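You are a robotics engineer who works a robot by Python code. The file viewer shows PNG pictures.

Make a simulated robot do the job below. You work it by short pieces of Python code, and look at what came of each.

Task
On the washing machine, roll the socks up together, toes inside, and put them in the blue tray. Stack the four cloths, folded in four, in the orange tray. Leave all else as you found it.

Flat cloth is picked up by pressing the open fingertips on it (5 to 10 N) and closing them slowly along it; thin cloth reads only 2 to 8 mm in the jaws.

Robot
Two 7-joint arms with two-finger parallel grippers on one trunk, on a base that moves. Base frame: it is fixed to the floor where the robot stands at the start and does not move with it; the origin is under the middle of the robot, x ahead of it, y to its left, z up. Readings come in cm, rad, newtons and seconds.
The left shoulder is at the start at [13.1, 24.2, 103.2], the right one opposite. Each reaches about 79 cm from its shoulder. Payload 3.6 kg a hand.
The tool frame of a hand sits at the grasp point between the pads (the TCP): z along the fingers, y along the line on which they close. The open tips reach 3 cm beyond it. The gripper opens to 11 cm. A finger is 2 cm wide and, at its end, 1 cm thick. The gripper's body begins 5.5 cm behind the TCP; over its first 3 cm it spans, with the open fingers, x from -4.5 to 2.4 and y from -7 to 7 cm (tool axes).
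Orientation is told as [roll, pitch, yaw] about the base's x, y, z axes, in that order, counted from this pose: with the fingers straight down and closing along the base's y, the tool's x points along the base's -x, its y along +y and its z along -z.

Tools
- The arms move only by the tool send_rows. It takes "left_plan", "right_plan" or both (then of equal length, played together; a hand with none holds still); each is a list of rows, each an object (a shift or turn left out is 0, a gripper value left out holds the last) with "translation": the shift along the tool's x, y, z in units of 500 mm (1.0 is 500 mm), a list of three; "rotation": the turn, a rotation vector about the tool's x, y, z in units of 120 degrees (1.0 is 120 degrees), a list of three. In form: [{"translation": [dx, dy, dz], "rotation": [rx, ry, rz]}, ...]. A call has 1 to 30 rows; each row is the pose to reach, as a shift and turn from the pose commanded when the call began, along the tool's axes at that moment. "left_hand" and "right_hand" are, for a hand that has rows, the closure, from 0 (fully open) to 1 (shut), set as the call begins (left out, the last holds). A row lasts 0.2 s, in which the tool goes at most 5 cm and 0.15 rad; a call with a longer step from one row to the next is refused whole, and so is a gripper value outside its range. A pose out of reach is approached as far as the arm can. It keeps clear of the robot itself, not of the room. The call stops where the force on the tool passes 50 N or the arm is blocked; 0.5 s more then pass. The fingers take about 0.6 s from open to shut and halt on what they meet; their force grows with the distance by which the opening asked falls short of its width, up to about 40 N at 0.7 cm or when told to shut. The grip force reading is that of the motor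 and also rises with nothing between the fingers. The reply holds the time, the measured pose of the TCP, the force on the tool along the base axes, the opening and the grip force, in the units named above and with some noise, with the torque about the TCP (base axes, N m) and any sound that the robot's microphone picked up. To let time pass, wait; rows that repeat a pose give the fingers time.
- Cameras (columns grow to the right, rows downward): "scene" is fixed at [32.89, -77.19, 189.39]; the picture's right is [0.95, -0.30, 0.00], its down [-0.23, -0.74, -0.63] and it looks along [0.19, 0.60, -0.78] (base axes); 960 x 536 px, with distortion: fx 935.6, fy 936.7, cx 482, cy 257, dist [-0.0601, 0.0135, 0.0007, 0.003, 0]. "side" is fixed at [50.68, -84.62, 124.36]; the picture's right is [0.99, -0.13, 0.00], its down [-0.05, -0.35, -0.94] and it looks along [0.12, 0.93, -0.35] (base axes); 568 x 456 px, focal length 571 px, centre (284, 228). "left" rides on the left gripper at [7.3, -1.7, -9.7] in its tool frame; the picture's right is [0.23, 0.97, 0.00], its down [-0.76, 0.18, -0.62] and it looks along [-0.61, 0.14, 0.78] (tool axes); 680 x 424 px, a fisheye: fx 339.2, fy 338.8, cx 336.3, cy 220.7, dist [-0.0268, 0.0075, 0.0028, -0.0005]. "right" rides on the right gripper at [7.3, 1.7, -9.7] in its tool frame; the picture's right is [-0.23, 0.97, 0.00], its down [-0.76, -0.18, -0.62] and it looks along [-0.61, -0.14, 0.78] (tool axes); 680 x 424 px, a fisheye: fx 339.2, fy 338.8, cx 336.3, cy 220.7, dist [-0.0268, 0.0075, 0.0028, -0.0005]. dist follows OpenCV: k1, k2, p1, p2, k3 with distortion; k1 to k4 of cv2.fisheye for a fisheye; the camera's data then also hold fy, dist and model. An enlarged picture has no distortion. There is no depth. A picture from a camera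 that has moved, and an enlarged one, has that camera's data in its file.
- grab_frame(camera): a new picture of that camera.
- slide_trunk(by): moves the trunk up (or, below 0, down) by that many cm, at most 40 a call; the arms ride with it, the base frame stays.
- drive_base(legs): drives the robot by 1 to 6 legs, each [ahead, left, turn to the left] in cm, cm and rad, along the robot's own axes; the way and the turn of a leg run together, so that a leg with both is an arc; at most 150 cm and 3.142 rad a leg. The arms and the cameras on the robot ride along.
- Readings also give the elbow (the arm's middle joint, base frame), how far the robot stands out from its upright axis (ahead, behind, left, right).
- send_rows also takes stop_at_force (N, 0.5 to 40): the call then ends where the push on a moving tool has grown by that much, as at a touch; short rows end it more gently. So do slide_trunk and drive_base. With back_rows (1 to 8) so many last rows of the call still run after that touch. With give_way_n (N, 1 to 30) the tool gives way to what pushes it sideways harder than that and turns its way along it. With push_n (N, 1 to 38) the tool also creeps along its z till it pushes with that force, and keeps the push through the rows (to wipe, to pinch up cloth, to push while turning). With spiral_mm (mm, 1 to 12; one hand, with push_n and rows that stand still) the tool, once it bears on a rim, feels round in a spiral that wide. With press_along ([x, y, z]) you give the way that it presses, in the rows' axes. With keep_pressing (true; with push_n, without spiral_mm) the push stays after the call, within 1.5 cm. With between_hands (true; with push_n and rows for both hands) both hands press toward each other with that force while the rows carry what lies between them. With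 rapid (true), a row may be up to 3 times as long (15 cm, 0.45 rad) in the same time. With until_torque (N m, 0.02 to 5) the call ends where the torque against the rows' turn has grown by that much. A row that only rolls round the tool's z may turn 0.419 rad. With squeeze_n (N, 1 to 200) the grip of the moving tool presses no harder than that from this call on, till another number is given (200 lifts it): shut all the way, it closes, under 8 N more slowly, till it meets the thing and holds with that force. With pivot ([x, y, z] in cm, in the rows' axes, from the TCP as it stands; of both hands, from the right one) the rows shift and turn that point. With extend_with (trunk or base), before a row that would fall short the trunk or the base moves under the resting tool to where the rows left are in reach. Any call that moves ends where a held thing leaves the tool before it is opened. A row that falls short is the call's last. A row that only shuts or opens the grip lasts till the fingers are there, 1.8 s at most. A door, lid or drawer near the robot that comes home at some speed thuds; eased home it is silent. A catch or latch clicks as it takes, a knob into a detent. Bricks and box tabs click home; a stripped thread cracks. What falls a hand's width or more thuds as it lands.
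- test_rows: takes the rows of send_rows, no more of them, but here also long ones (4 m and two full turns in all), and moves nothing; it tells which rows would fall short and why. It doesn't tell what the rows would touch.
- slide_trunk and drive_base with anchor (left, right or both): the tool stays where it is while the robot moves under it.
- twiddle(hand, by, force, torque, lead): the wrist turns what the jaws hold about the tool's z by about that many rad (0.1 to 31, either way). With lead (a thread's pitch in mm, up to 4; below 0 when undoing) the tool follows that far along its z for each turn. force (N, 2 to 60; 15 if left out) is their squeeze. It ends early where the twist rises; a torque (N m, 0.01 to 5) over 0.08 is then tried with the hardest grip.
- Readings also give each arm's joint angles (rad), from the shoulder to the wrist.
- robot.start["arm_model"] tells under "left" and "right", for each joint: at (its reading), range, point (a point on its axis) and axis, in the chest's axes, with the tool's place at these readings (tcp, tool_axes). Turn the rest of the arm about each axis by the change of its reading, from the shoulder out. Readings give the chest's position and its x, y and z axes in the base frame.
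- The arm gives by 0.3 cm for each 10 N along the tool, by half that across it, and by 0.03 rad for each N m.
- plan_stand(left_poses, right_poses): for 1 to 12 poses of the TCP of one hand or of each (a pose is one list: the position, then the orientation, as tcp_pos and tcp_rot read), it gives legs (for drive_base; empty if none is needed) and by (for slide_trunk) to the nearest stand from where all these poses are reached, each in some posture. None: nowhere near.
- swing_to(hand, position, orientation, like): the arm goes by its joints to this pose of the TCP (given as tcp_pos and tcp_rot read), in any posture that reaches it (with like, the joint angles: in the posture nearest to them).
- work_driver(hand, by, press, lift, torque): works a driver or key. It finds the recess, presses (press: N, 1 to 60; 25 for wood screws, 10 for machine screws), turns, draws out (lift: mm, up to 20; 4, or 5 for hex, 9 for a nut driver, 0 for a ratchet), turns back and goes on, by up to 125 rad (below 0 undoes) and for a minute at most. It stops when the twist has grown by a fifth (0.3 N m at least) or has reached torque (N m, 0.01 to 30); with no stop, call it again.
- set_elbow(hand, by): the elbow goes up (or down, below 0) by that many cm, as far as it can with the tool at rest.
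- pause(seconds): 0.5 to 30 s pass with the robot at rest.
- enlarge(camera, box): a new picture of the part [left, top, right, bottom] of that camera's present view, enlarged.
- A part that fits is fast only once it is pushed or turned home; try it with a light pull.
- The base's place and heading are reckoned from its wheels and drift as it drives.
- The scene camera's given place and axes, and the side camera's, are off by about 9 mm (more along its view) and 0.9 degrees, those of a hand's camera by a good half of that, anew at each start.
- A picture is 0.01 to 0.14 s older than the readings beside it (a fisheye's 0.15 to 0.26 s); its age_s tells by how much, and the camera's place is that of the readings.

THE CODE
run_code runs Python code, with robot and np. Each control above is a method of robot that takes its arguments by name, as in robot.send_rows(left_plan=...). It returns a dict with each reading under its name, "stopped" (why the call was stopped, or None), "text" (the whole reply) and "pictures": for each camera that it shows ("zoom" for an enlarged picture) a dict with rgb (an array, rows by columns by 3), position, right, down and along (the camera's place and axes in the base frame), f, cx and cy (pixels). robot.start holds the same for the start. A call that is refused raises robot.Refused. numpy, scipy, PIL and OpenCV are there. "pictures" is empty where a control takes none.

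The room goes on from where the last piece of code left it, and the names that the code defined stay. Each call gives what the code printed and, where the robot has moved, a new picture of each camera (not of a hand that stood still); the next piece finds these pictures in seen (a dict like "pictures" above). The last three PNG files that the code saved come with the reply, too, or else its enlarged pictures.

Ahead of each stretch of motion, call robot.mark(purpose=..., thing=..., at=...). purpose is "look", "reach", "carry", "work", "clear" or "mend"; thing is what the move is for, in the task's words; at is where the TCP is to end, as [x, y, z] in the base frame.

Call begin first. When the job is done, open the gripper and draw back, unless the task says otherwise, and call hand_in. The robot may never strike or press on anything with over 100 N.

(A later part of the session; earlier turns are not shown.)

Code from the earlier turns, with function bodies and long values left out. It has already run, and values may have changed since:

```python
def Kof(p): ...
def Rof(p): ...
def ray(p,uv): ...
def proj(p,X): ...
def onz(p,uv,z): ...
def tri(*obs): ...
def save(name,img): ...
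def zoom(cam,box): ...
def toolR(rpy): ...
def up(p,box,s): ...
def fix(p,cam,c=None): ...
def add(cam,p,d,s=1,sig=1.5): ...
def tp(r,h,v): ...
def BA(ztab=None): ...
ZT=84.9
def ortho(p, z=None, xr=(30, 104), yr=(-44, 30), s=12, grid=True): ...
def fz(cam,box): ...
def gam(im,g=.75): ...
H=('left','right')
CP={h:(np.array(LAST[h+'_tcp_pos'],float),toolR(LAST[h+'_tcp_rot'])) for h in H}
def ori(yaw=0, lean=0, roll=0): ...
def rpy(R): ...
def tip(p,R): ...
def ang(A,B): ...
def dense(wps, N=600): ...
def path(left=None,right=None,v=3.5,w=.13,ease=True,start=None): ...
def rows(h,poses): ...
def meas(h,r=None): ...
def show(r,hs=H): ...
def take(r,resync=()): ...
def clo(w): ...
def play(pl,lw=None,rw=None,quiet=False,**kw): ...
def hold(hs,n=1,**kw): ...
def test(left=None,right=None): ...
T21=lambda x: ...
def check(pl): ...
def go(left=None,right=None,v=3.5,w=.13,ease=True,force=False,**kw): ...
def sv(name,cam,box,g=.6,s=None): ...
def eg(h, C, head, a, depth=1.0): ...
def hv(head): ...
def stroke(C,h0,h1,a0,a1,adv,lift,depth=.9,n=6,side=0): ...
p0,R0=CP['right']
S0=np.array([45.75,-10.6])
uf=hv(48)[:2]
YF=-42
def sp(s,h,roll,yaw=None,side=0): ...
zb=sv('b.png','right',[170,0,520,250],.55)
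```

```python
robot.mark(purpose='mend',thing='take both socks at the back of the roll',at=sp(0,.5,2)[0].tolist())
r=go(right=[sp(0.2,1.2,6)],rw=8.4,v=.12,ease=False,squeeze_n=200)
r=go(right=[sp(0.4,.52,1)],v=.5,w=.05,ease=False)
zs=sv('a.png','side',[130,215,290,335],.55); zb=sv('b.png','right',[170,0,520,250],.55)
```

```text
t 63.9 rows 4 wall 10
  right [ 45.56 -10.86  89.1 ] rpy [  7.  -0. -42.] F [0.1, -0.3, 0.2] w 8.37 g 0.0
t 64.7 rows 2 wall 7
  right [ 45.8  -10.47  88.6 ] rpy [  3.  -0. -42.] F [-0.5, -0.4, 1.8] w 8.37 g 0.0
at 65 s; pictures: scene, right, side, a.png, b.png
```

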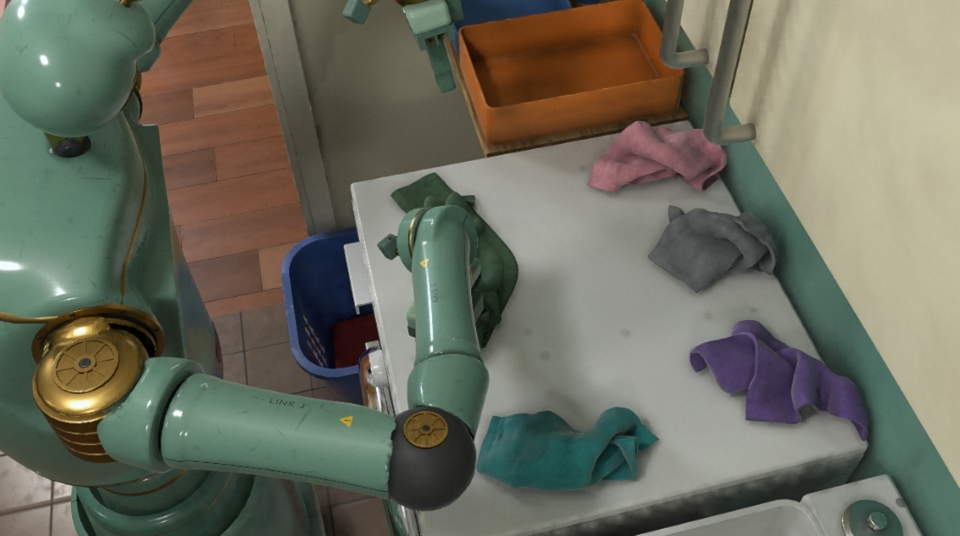

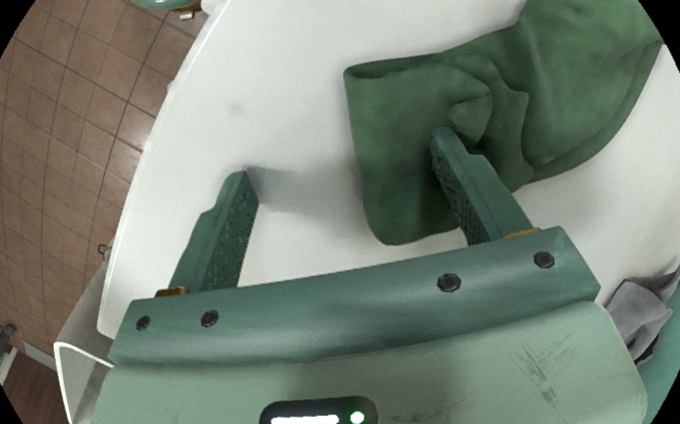

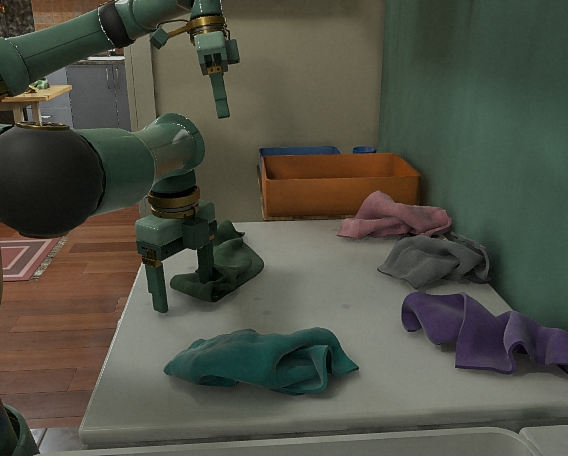

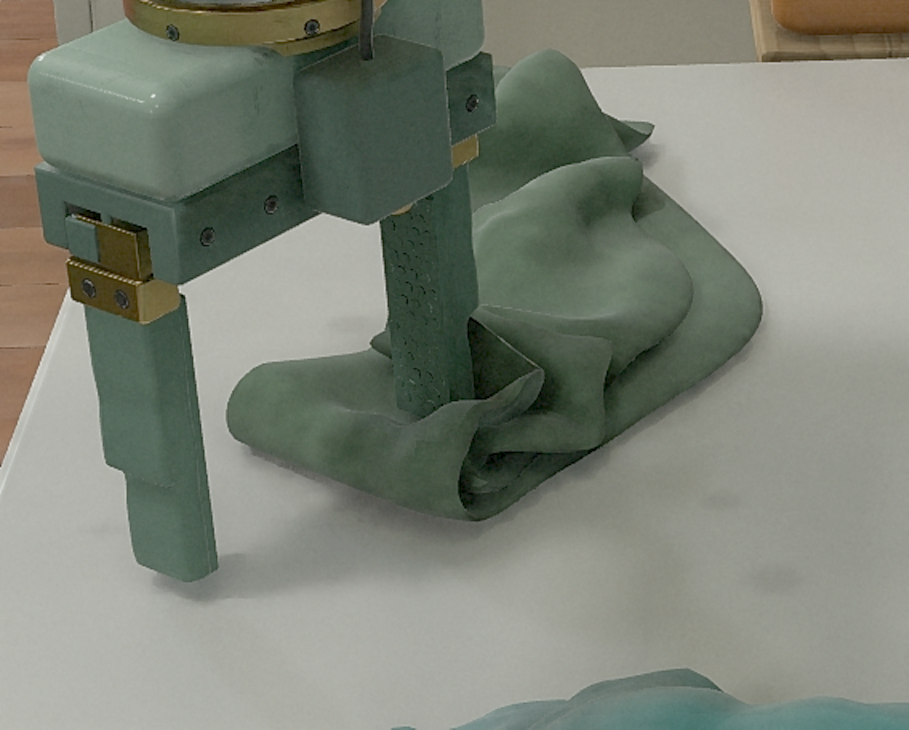

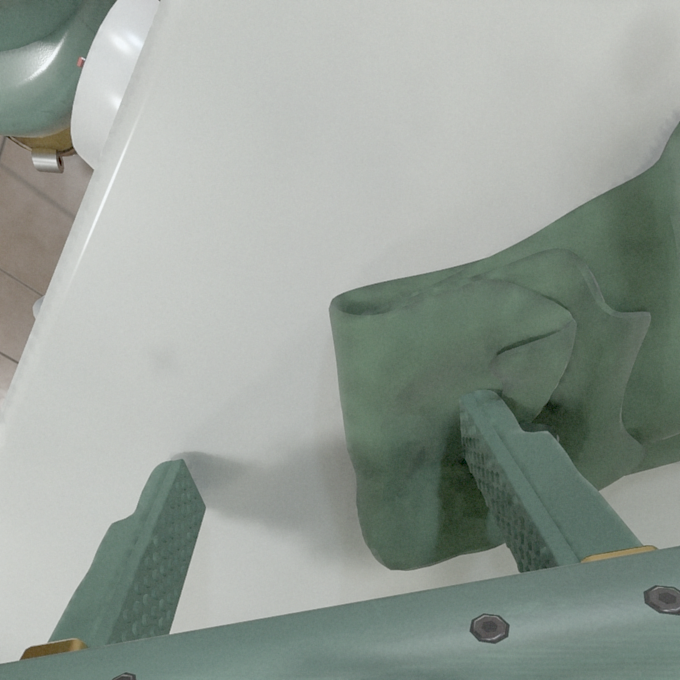

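```python
r=hold(['right'],2,push_n=4)
p,R=meas('right'); print('tips',p+3*R[:,2])
r=hold(['right'],3,rw=0,push_n=4,squeeze_n=12)
zs=sv('a.png','side',[120,215,280,335],.55); zb=sv('b.png','right',[170,0,520,250],.55)
```

```text
t 65.7 rows 2 wall 8
  right [ 45.78 -10.52  88.48] rpy [  3.  -0. -42.] F [-0.4, 0.0, 3.3] w 8.37 g 0.0
tips [ 45.88 -10.42  85.48]
t 71.8 rows 3 wall 66
  right [ 45.77 -10.48  88.64] rpy [  3.  -0. -42.] F [0.2, -1.0, 4.2] w 0.47 g 18.4
at 72 s; pictures: scene, right, side, a.png, b.png
```

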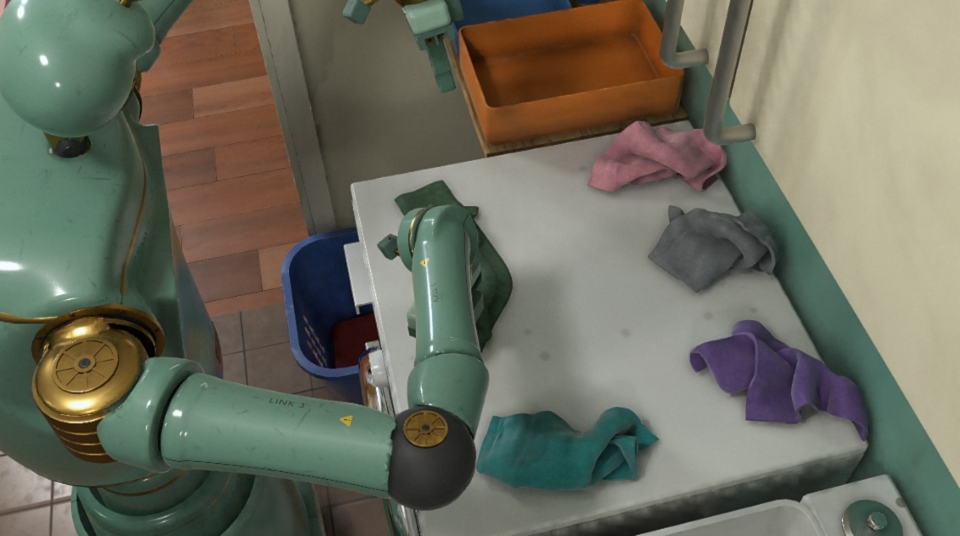

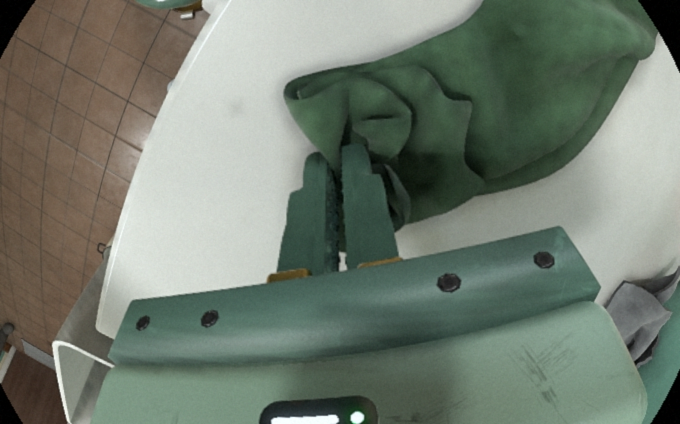

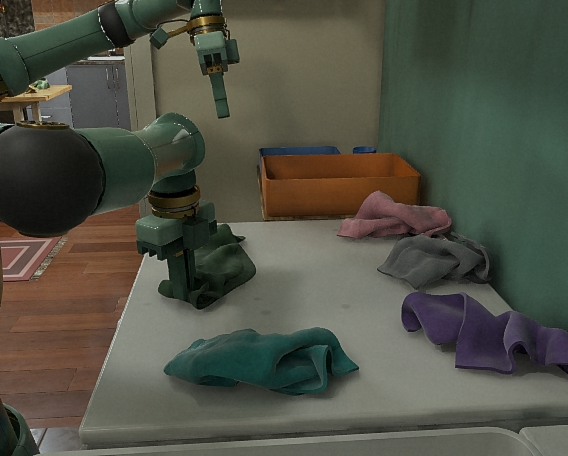

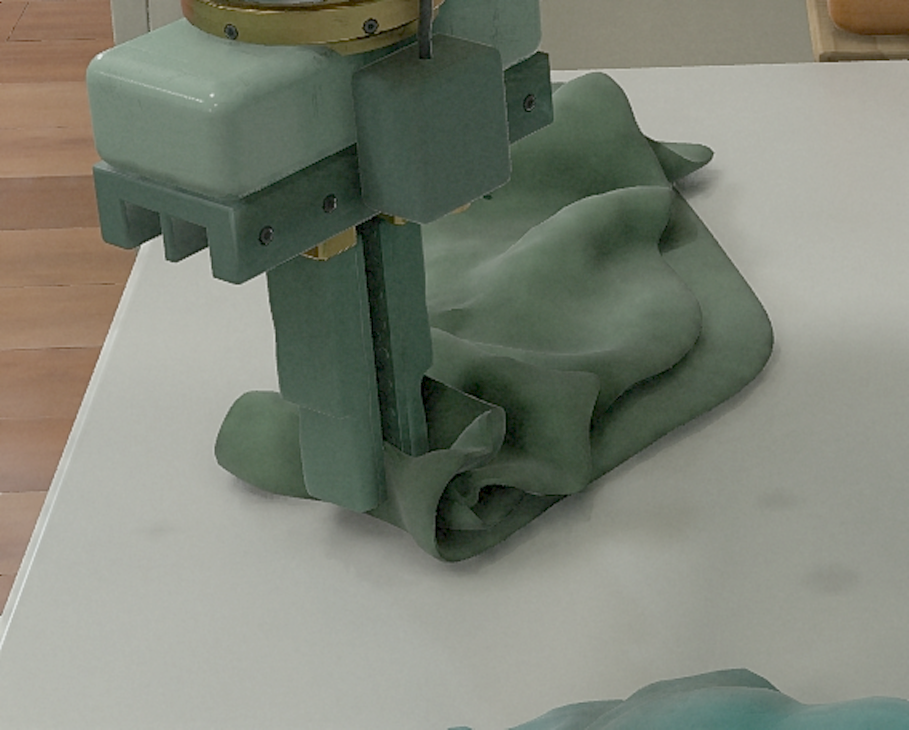

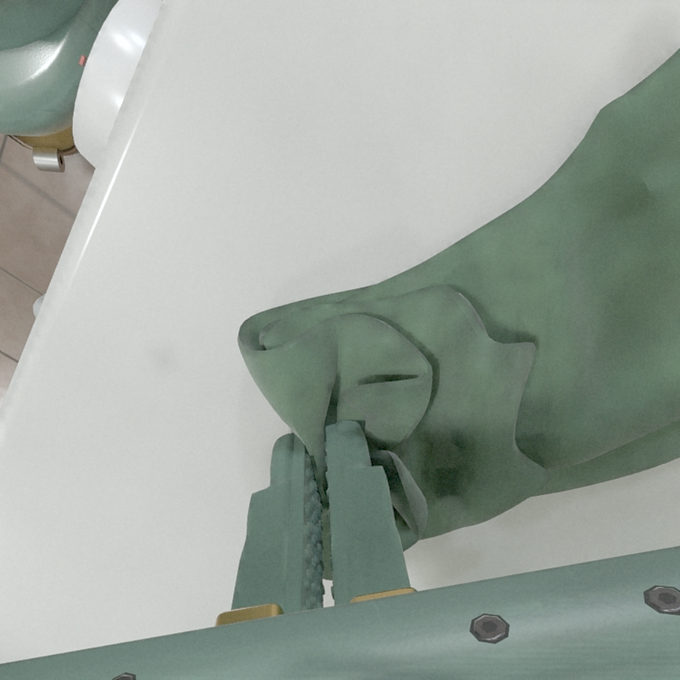

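```python
robot.mark(purpose='work',thing='roll the socks, toes inside',at=sp(10,2.6,-45,-34)[0].tolist())
r=go(right=[sp(1.3,3.2,-8),sp(3.6,5.8,-22,-40),sp(6,5.9,-32,-38)],v=1.8,w=.11,squeeze_n=20)
zs=sv('a.png','side',[130,200,290,330],.55); zb=sv('b.png','right',[170,0,520,250],.55)
```

```text
t 73.5 rows 7 wall 17
  right [50.8  -4.88 93.21] rpy [-32.  -0. -38.] F [-0.4, 0.2, -0.8] w 0.47 g 17.9
at 74 s; pictures: scene, right, side, a.png, b.png
```

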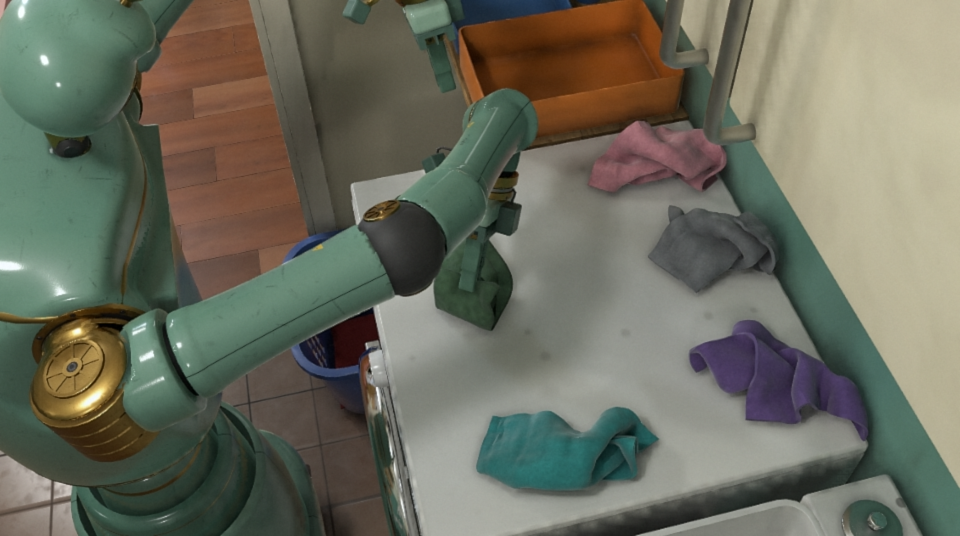

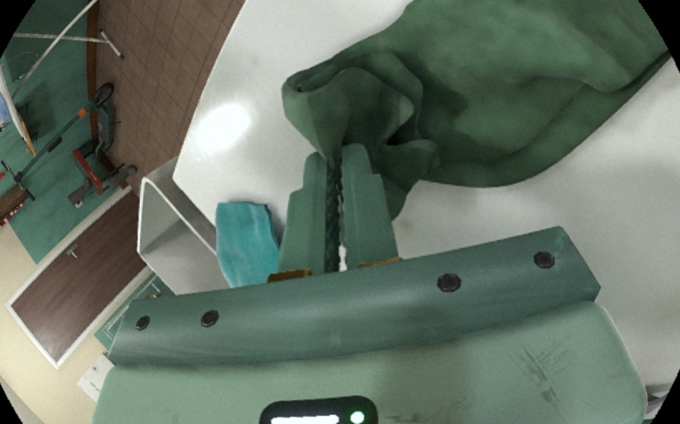

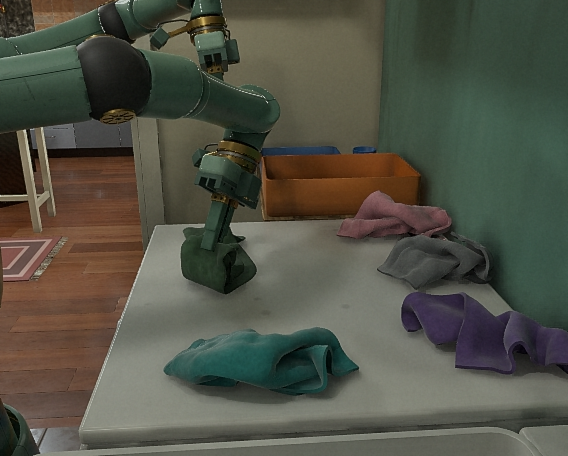

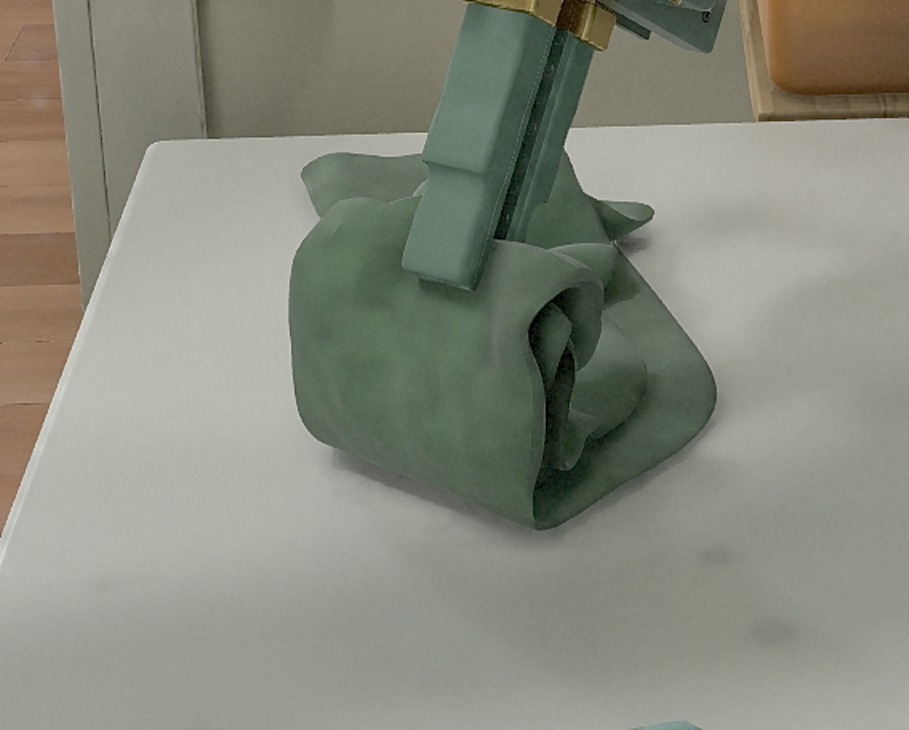

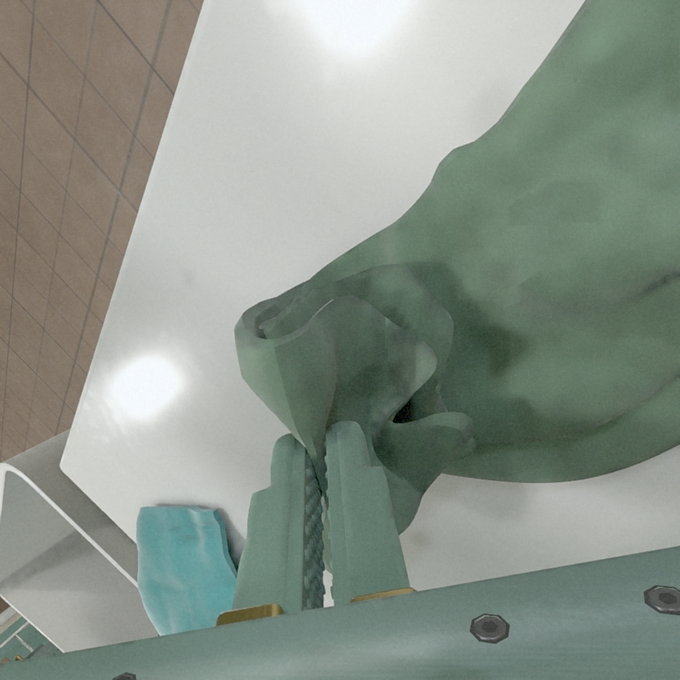

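```python
r=go(right=[sp(9.2,5.0,-41,-35,.3),sp(11.2,2.9,-47,-31,.8)],v=1.6,w=.1)
zs=sv('a.png','side',[140,200,300,330],.55); zb=sv('b.png','right',[170,0,520,250],.55)
```

```text
Traceback (most recent call last):
  File "code37", line 2, in <module>
    r=go(right=[sp(9.2,5.0,-41,-35,.3),sp(11.2,2.9,-47,-31,.8)],v=1.6,w=.1)
  File "code15", line 8, in go
    if t and not force: raise RuntimeError(t)
                        ^^^^^^^^^^^^^^^^^^^^^
RuntimeError: right hand would fall short: row 3, 4, 5, 6 (row 3: joint 2 at its end (1 is at the shoulder); short by 0.5 cm and 0.017 rad; no clear posture reaches the last pose from here; it does with the base 7.1 cm ahead and 7.1 to the left; with extend_with the robot looks for a place from which the rows are in reach)
at 74 s; pictures: scene, side
```

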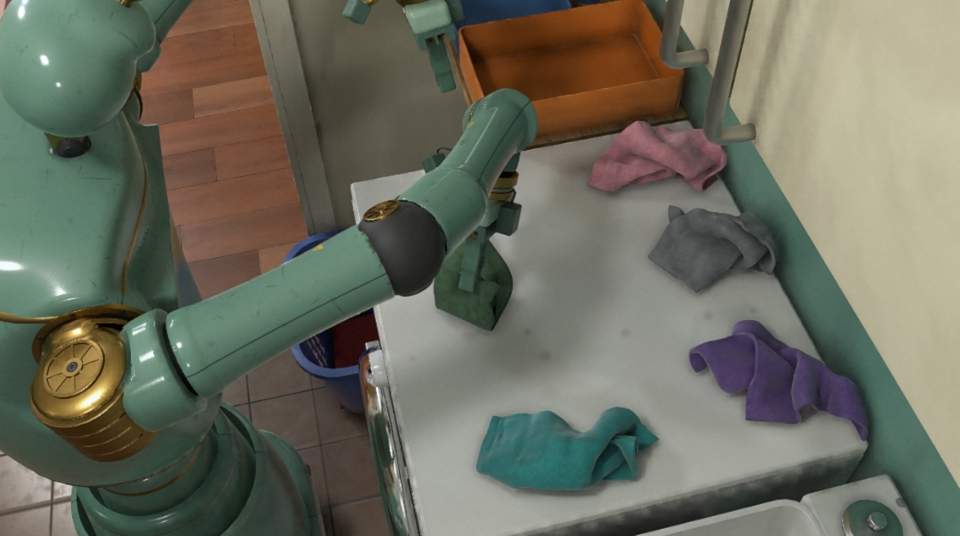

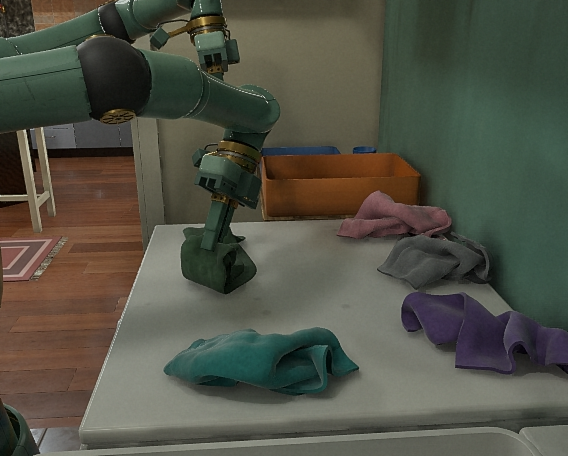

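```python
for rl in(-36,-33,-30,-27,-24):
    W=[sp(9.2,5.0,rl,-37,.3),sp(11.3,2.9,rl,-33,.7)]
    t=check(path(right=W+[sp(11.9,3.2,rl,-33,.7),sp(12.6,6,rl+8,-33,.7)],v=1.6,w=.1))
    if t is None: break
print(rl,t)
r=go(right=W,v=1.6,w=.1)
zs=sv('a.png','side',[140,200,300,330],.55); zb=sv('b.png','right',[170,0,520,250],.55)
```

```text
-30 None
t 75.2 rows 5 wall 14
  right [53.61 -0.42 90.26] rpy [-30.   0. -33.] F [-0.3, 0.0, -0.4] w 0.47 g 17.6
at 75 s; pictures: scene, right, side, a.png, b.png
```

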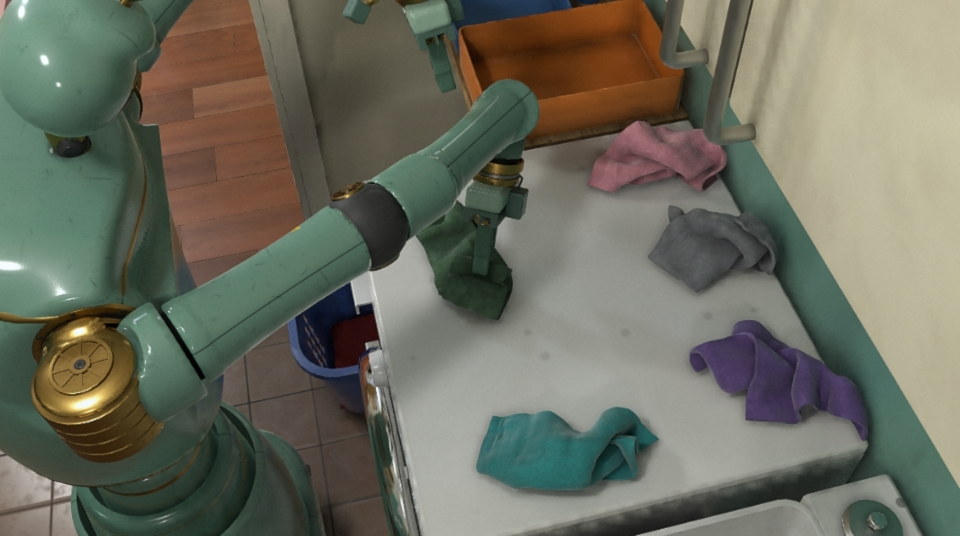

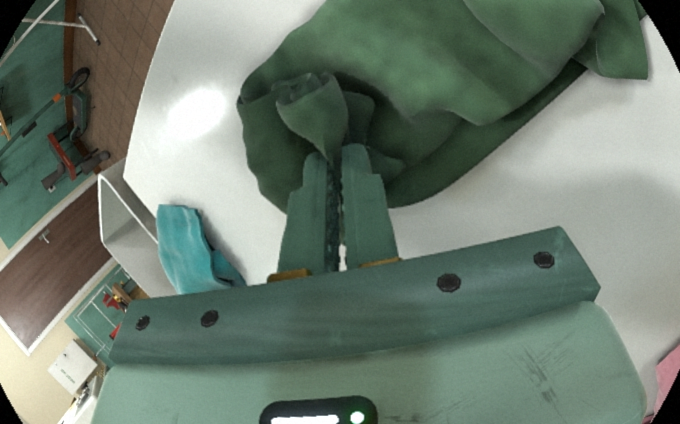

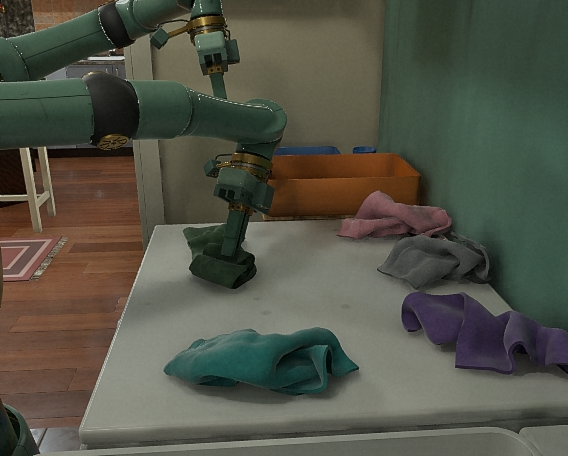

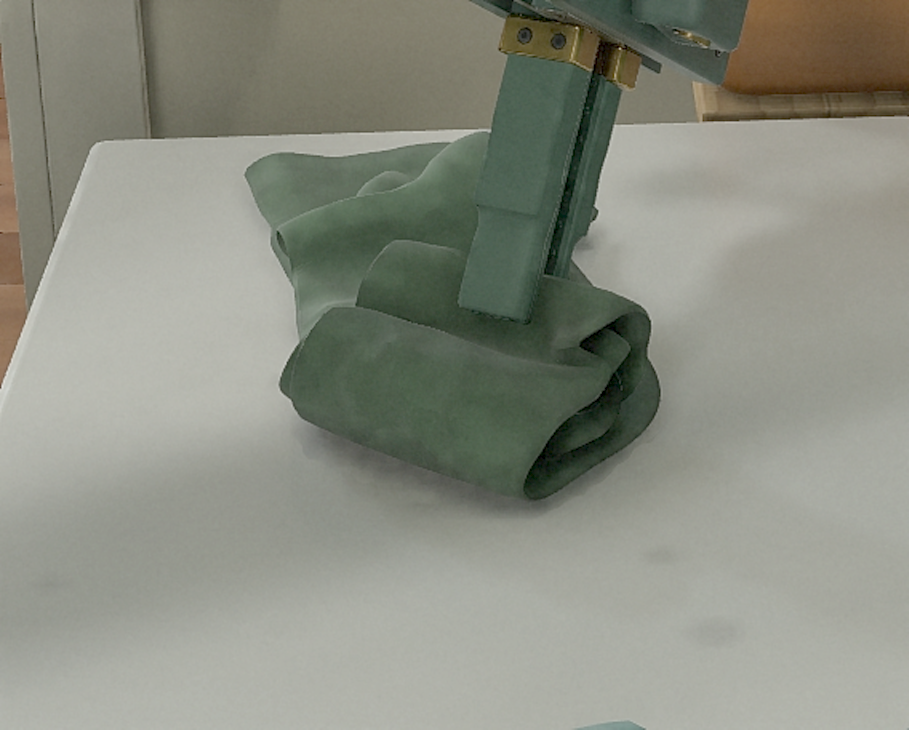

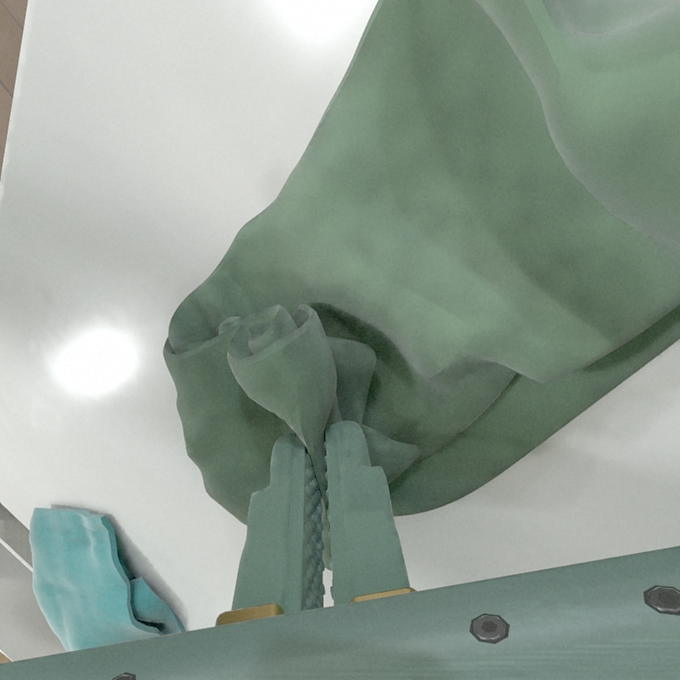

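```python
robot.mark(purpose='clear',thing='sock roll',at=[50,-20,102])
r=go(right=[sp(12.2,3.3,-28,-33,.8)],rw=2.2,v=.3,ease=False,squeeze_n=200)
r=go(right=[sp(14.4,4.3,-20,-33,1.2),sp(14,8,-10,-33,1.2),tip([52,-12,97],ori(-30,0,8)),tip([50,-24,98],ori(-20,0,12))],v=3.5)
zs=sv('a.png','side',[150,205,300,315],.55)
a=fz('scene',[370,160,550,350]); save('c.png',gam(ortho(a,z=86,xr=(38,62),yr=(-12,22),s=30),.55))
```

```text
t 76.5 rows 4 wall 9
  right [54.13  0.14 90.73] rpy [-28.   0. -33.] F [0.0, 0.3, -0.7] w 2.17 g 0.1
t 79.4 rows 12 wall 8
  right [ 49.87 -24.54 100.89] rpy [ 12.   0. -20.] F [-0.1, 0.2, 0.4] w 2.17 g 0.1
at 79 s; pictures: scene, right, side, a.png, c.png
```

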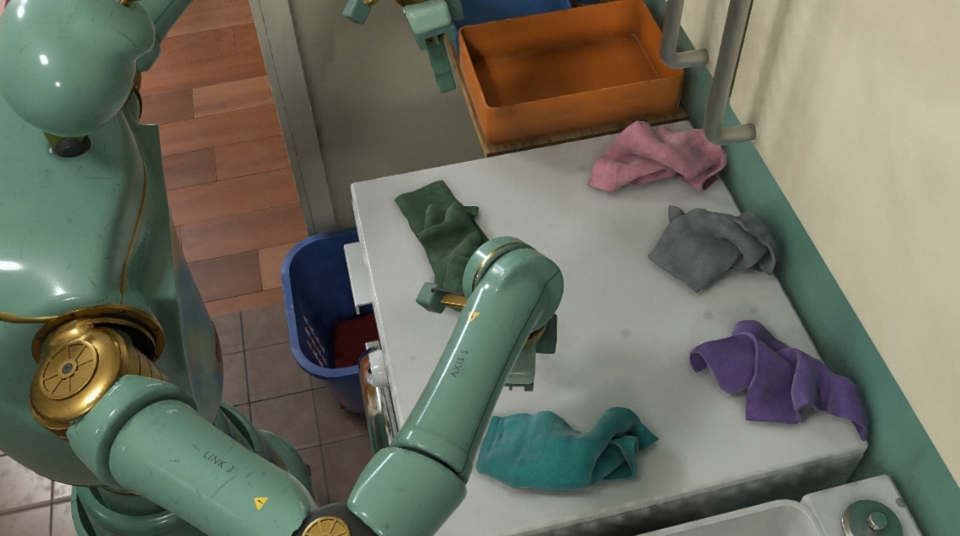

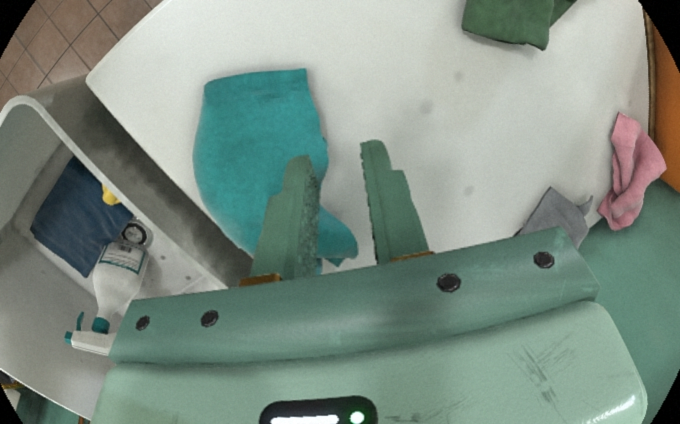

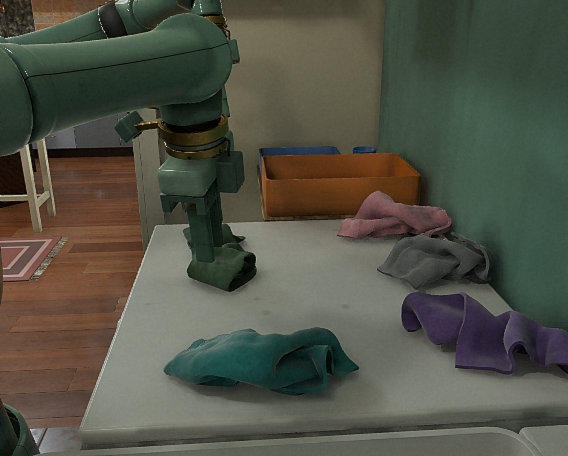

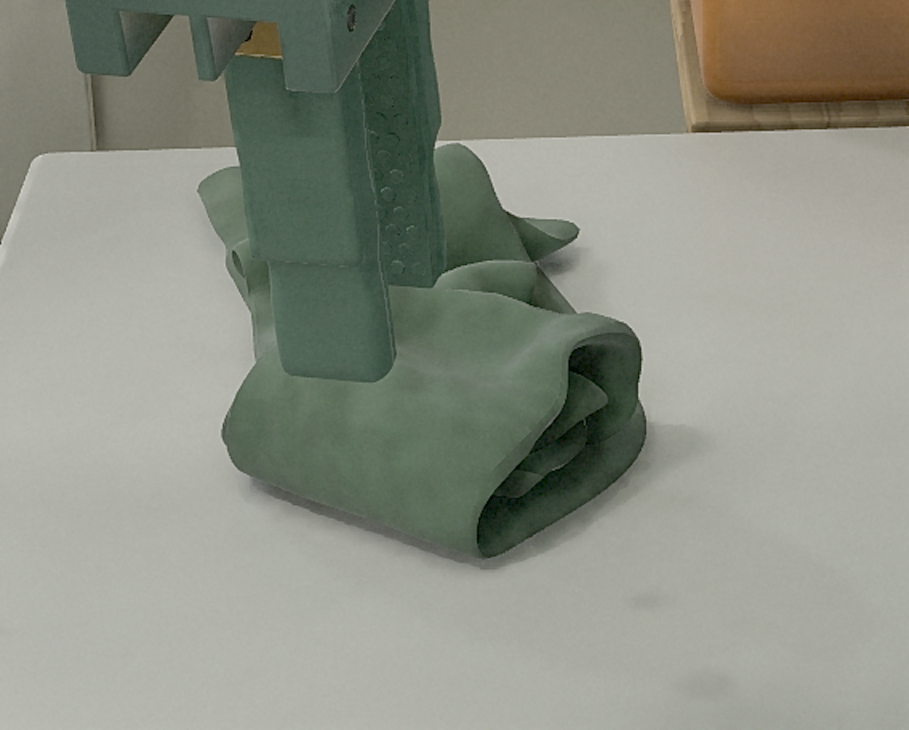

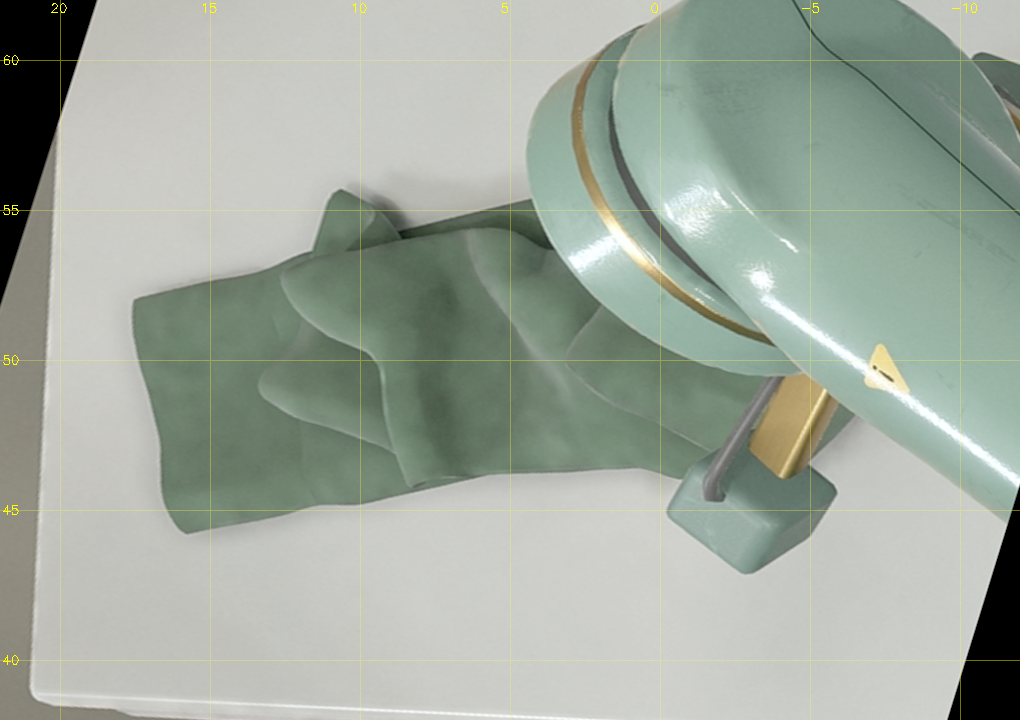

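```python
robot.mark(purpose='mend',thing='smooth out the cuff of the top sock',at=[47.6,15.1,88.2])
RA=ori(-20,0,18); RC=ori(-12,0,0); gc=np.array([50.9,11.1]); ga=np.array([51.6,-2.8])
r=go([tip([51,13,96],ori(-8,3,-5)),tip([*(gc+[0,.9]),88.5],RC),tip([*gc,86.2],RC)],[tip([51,-10,94],RA),tip([*(ga+[0,-.4]),89.5],RA),tip([*ga,86.7],RA)],lw=0,rw=0.5,v=4)
r=play({'left':[tip([*gc,85.45],RC)]*3,'right':[tip([*ga,86.1],RA)]*3},push_n=4)
for h in H: p,R=meas(h); print(h,'tips',p+3*R[:,2])
zb=sv('b.png','left',[200,0,520,230],.55)
```

```text
t 81.6 rows 8 wall 8
  left [50.86 10.99 89.34] rpy [ -0.  -0. -12.] F [-0.1, 0.2, -0.1] w 0.0 g 0.0
  right [51.3  -3.68 89.51] rpy [ 18.   0. -20.] F [-0.1, -0.5, 3.2] w 0.5 g 0.0
t 82.5 rows 3 wall 12
  left [50.81 11.04 88.26] rpy [ -0.  -0. -12.] F [-0.8, 0.1, 3.1] w 0.0 g 0.0
  right [51.25 -3.77 89.33] rpy [ 18.   0. -20.] F [0.6, 0.2, 5.4] w 0.5 g 0.0
left tips [50.83 11.02 85.26]
right tips [51.56 -2.9  86.47]
at 83 s; pictures: scene, right, left, side, b.png
```

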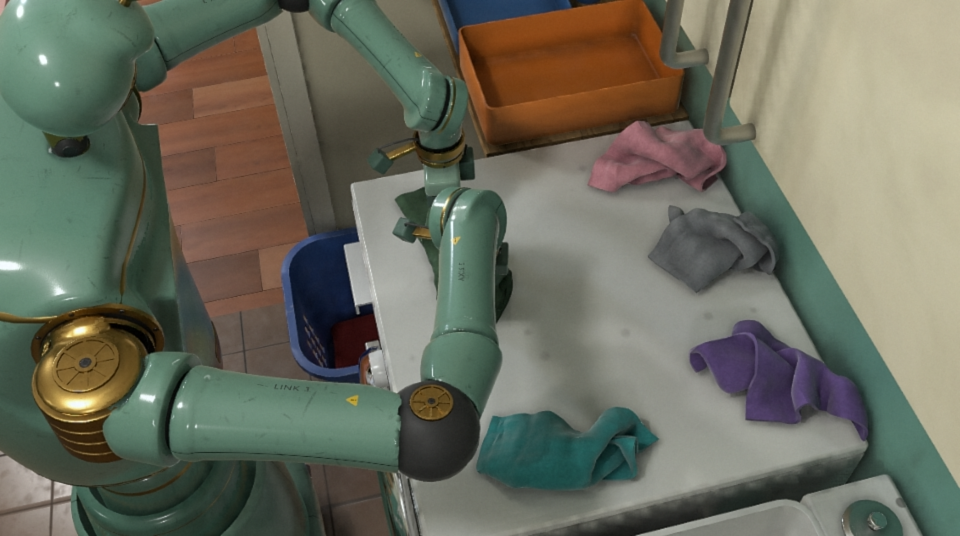

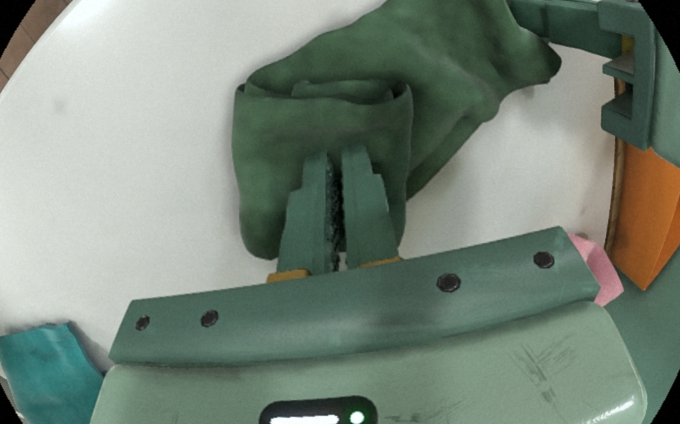

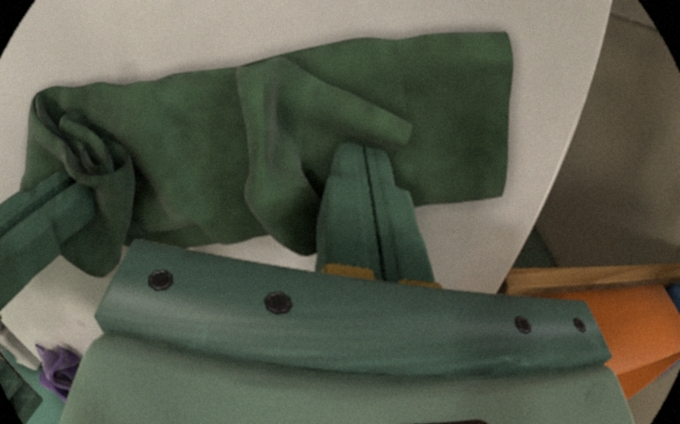

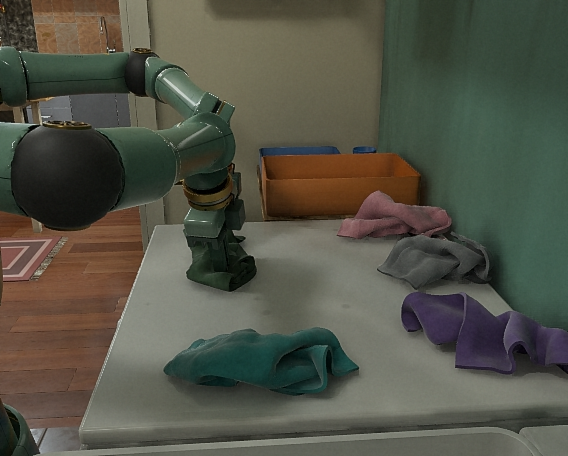

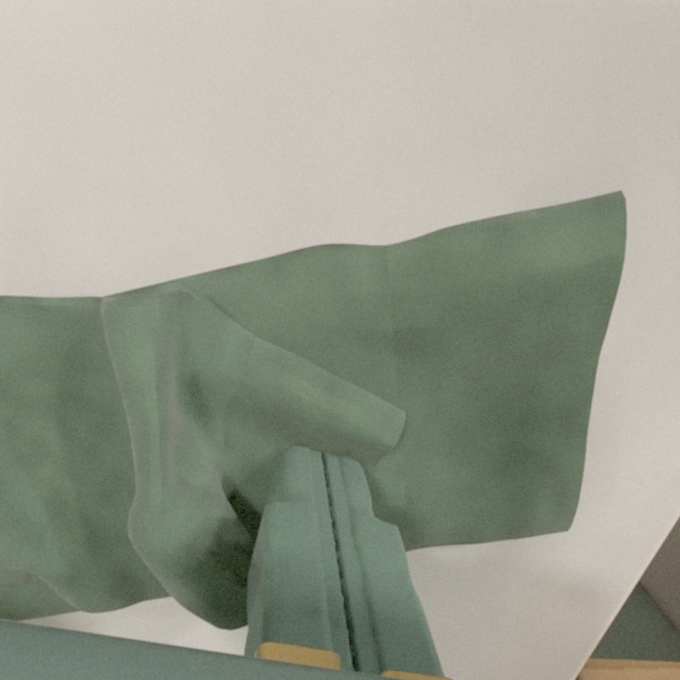

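```python
p0,R0=CP['left']; n=8
pl={'right':[CP['right']]*n,'left':[(p0+np.array([-1.5,4.6,0])*k/n,ori(-12+18*k/n)) for k in range(1,n+1)]}
r=play(pl,push_n=3.5)
zb=sv('b.png','left',[60,0,520,260],.55)
```

```text
t 84.9 rows 8 wall 25
  right [51.24 -3.8  89.38] rpy [ 18.   0. -20.] F [0.2, 0.5, 4.5] w 0.5 g 0.0
  left [49.31 15.56 88.21] rpy [-1.  0.  6.] F [0.2, -1.6, 3.4] w 0.0 g 0.7
at 85 s; pictures: scene, left, side, b.png
```

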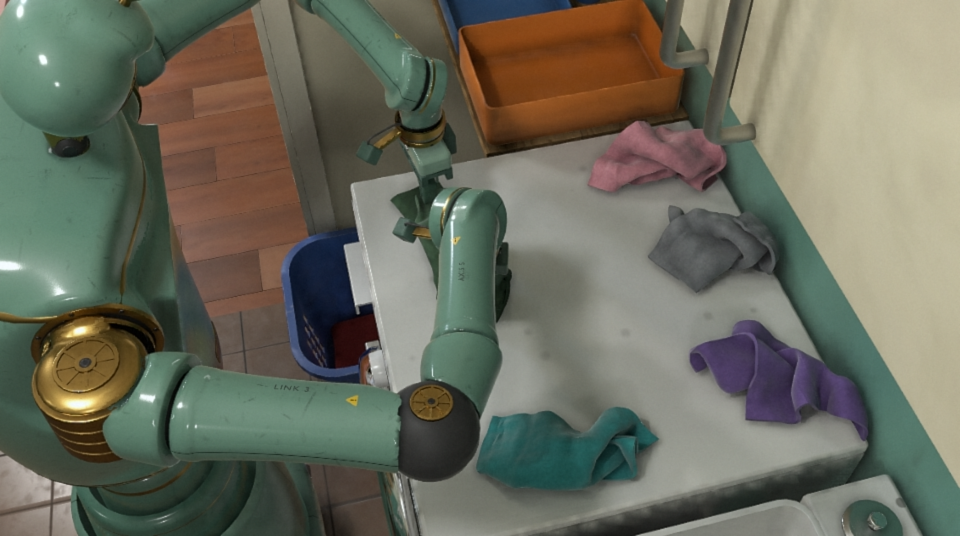

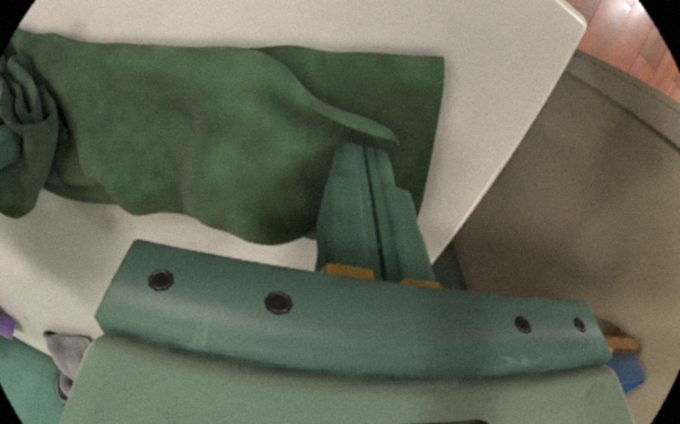

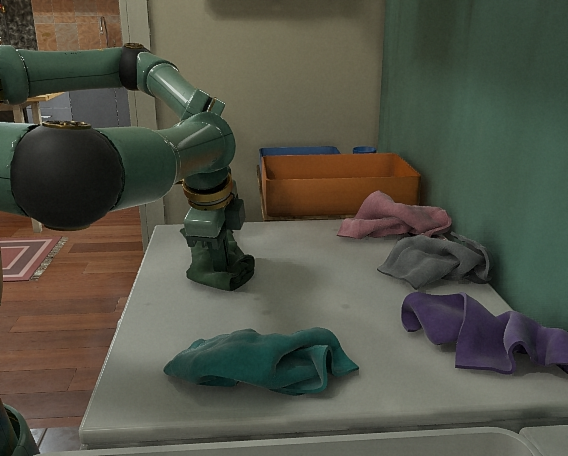

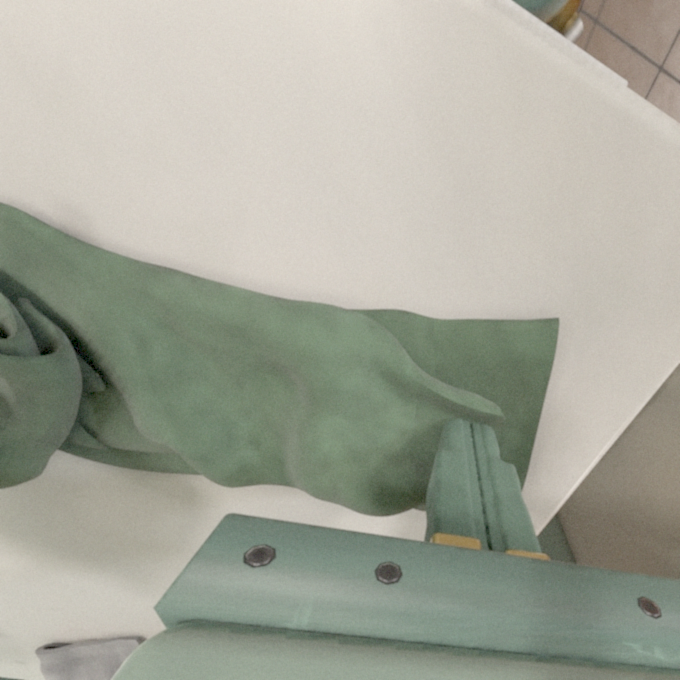

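```python
robot.mark(purpose='reach',thing='back of the sock roll',at=[50,-5.5,95])
pl0=CP['left'][0]; pr0,Rr0=CP['right']
r=go([(pl0+[0,0,3],ori(4)),tip([50.5,9,93],ori(-8)),tip([50.2,-4.5,92.5],ori(-28))],[(pr0-Rr0[:,2]*4,Rr0),tip([45,-18,96],ori(-12,0,8)),tip([34,-30,99],ori(-5,0,0))],lw=7,v=4.5)
zs=sv('a.png','side',[150,205,300,315],.55); zb=sv('b.png','left',[200,0,600,260],.55)
save('c.png',gam(ortho(zb,z=86,xr=(40,62),yr=(-12,20),s=30),.55))
```

```text
t 87.4 rows 10 wall 13
  left [50.17 -4.49 95.51] rpy [  0.  -0. -28.] F [-0.1, -0.3, -0.3] w 7.04 g 0.0
  right [ 34.11 -29.99 102.18] rpy [-0.  0. -5.] F [0.2, 0.1, -0.4] w 0.5 g 0.0
at 87 s; pictures: scene, right, left, side, a.png, b.png, c.png
```

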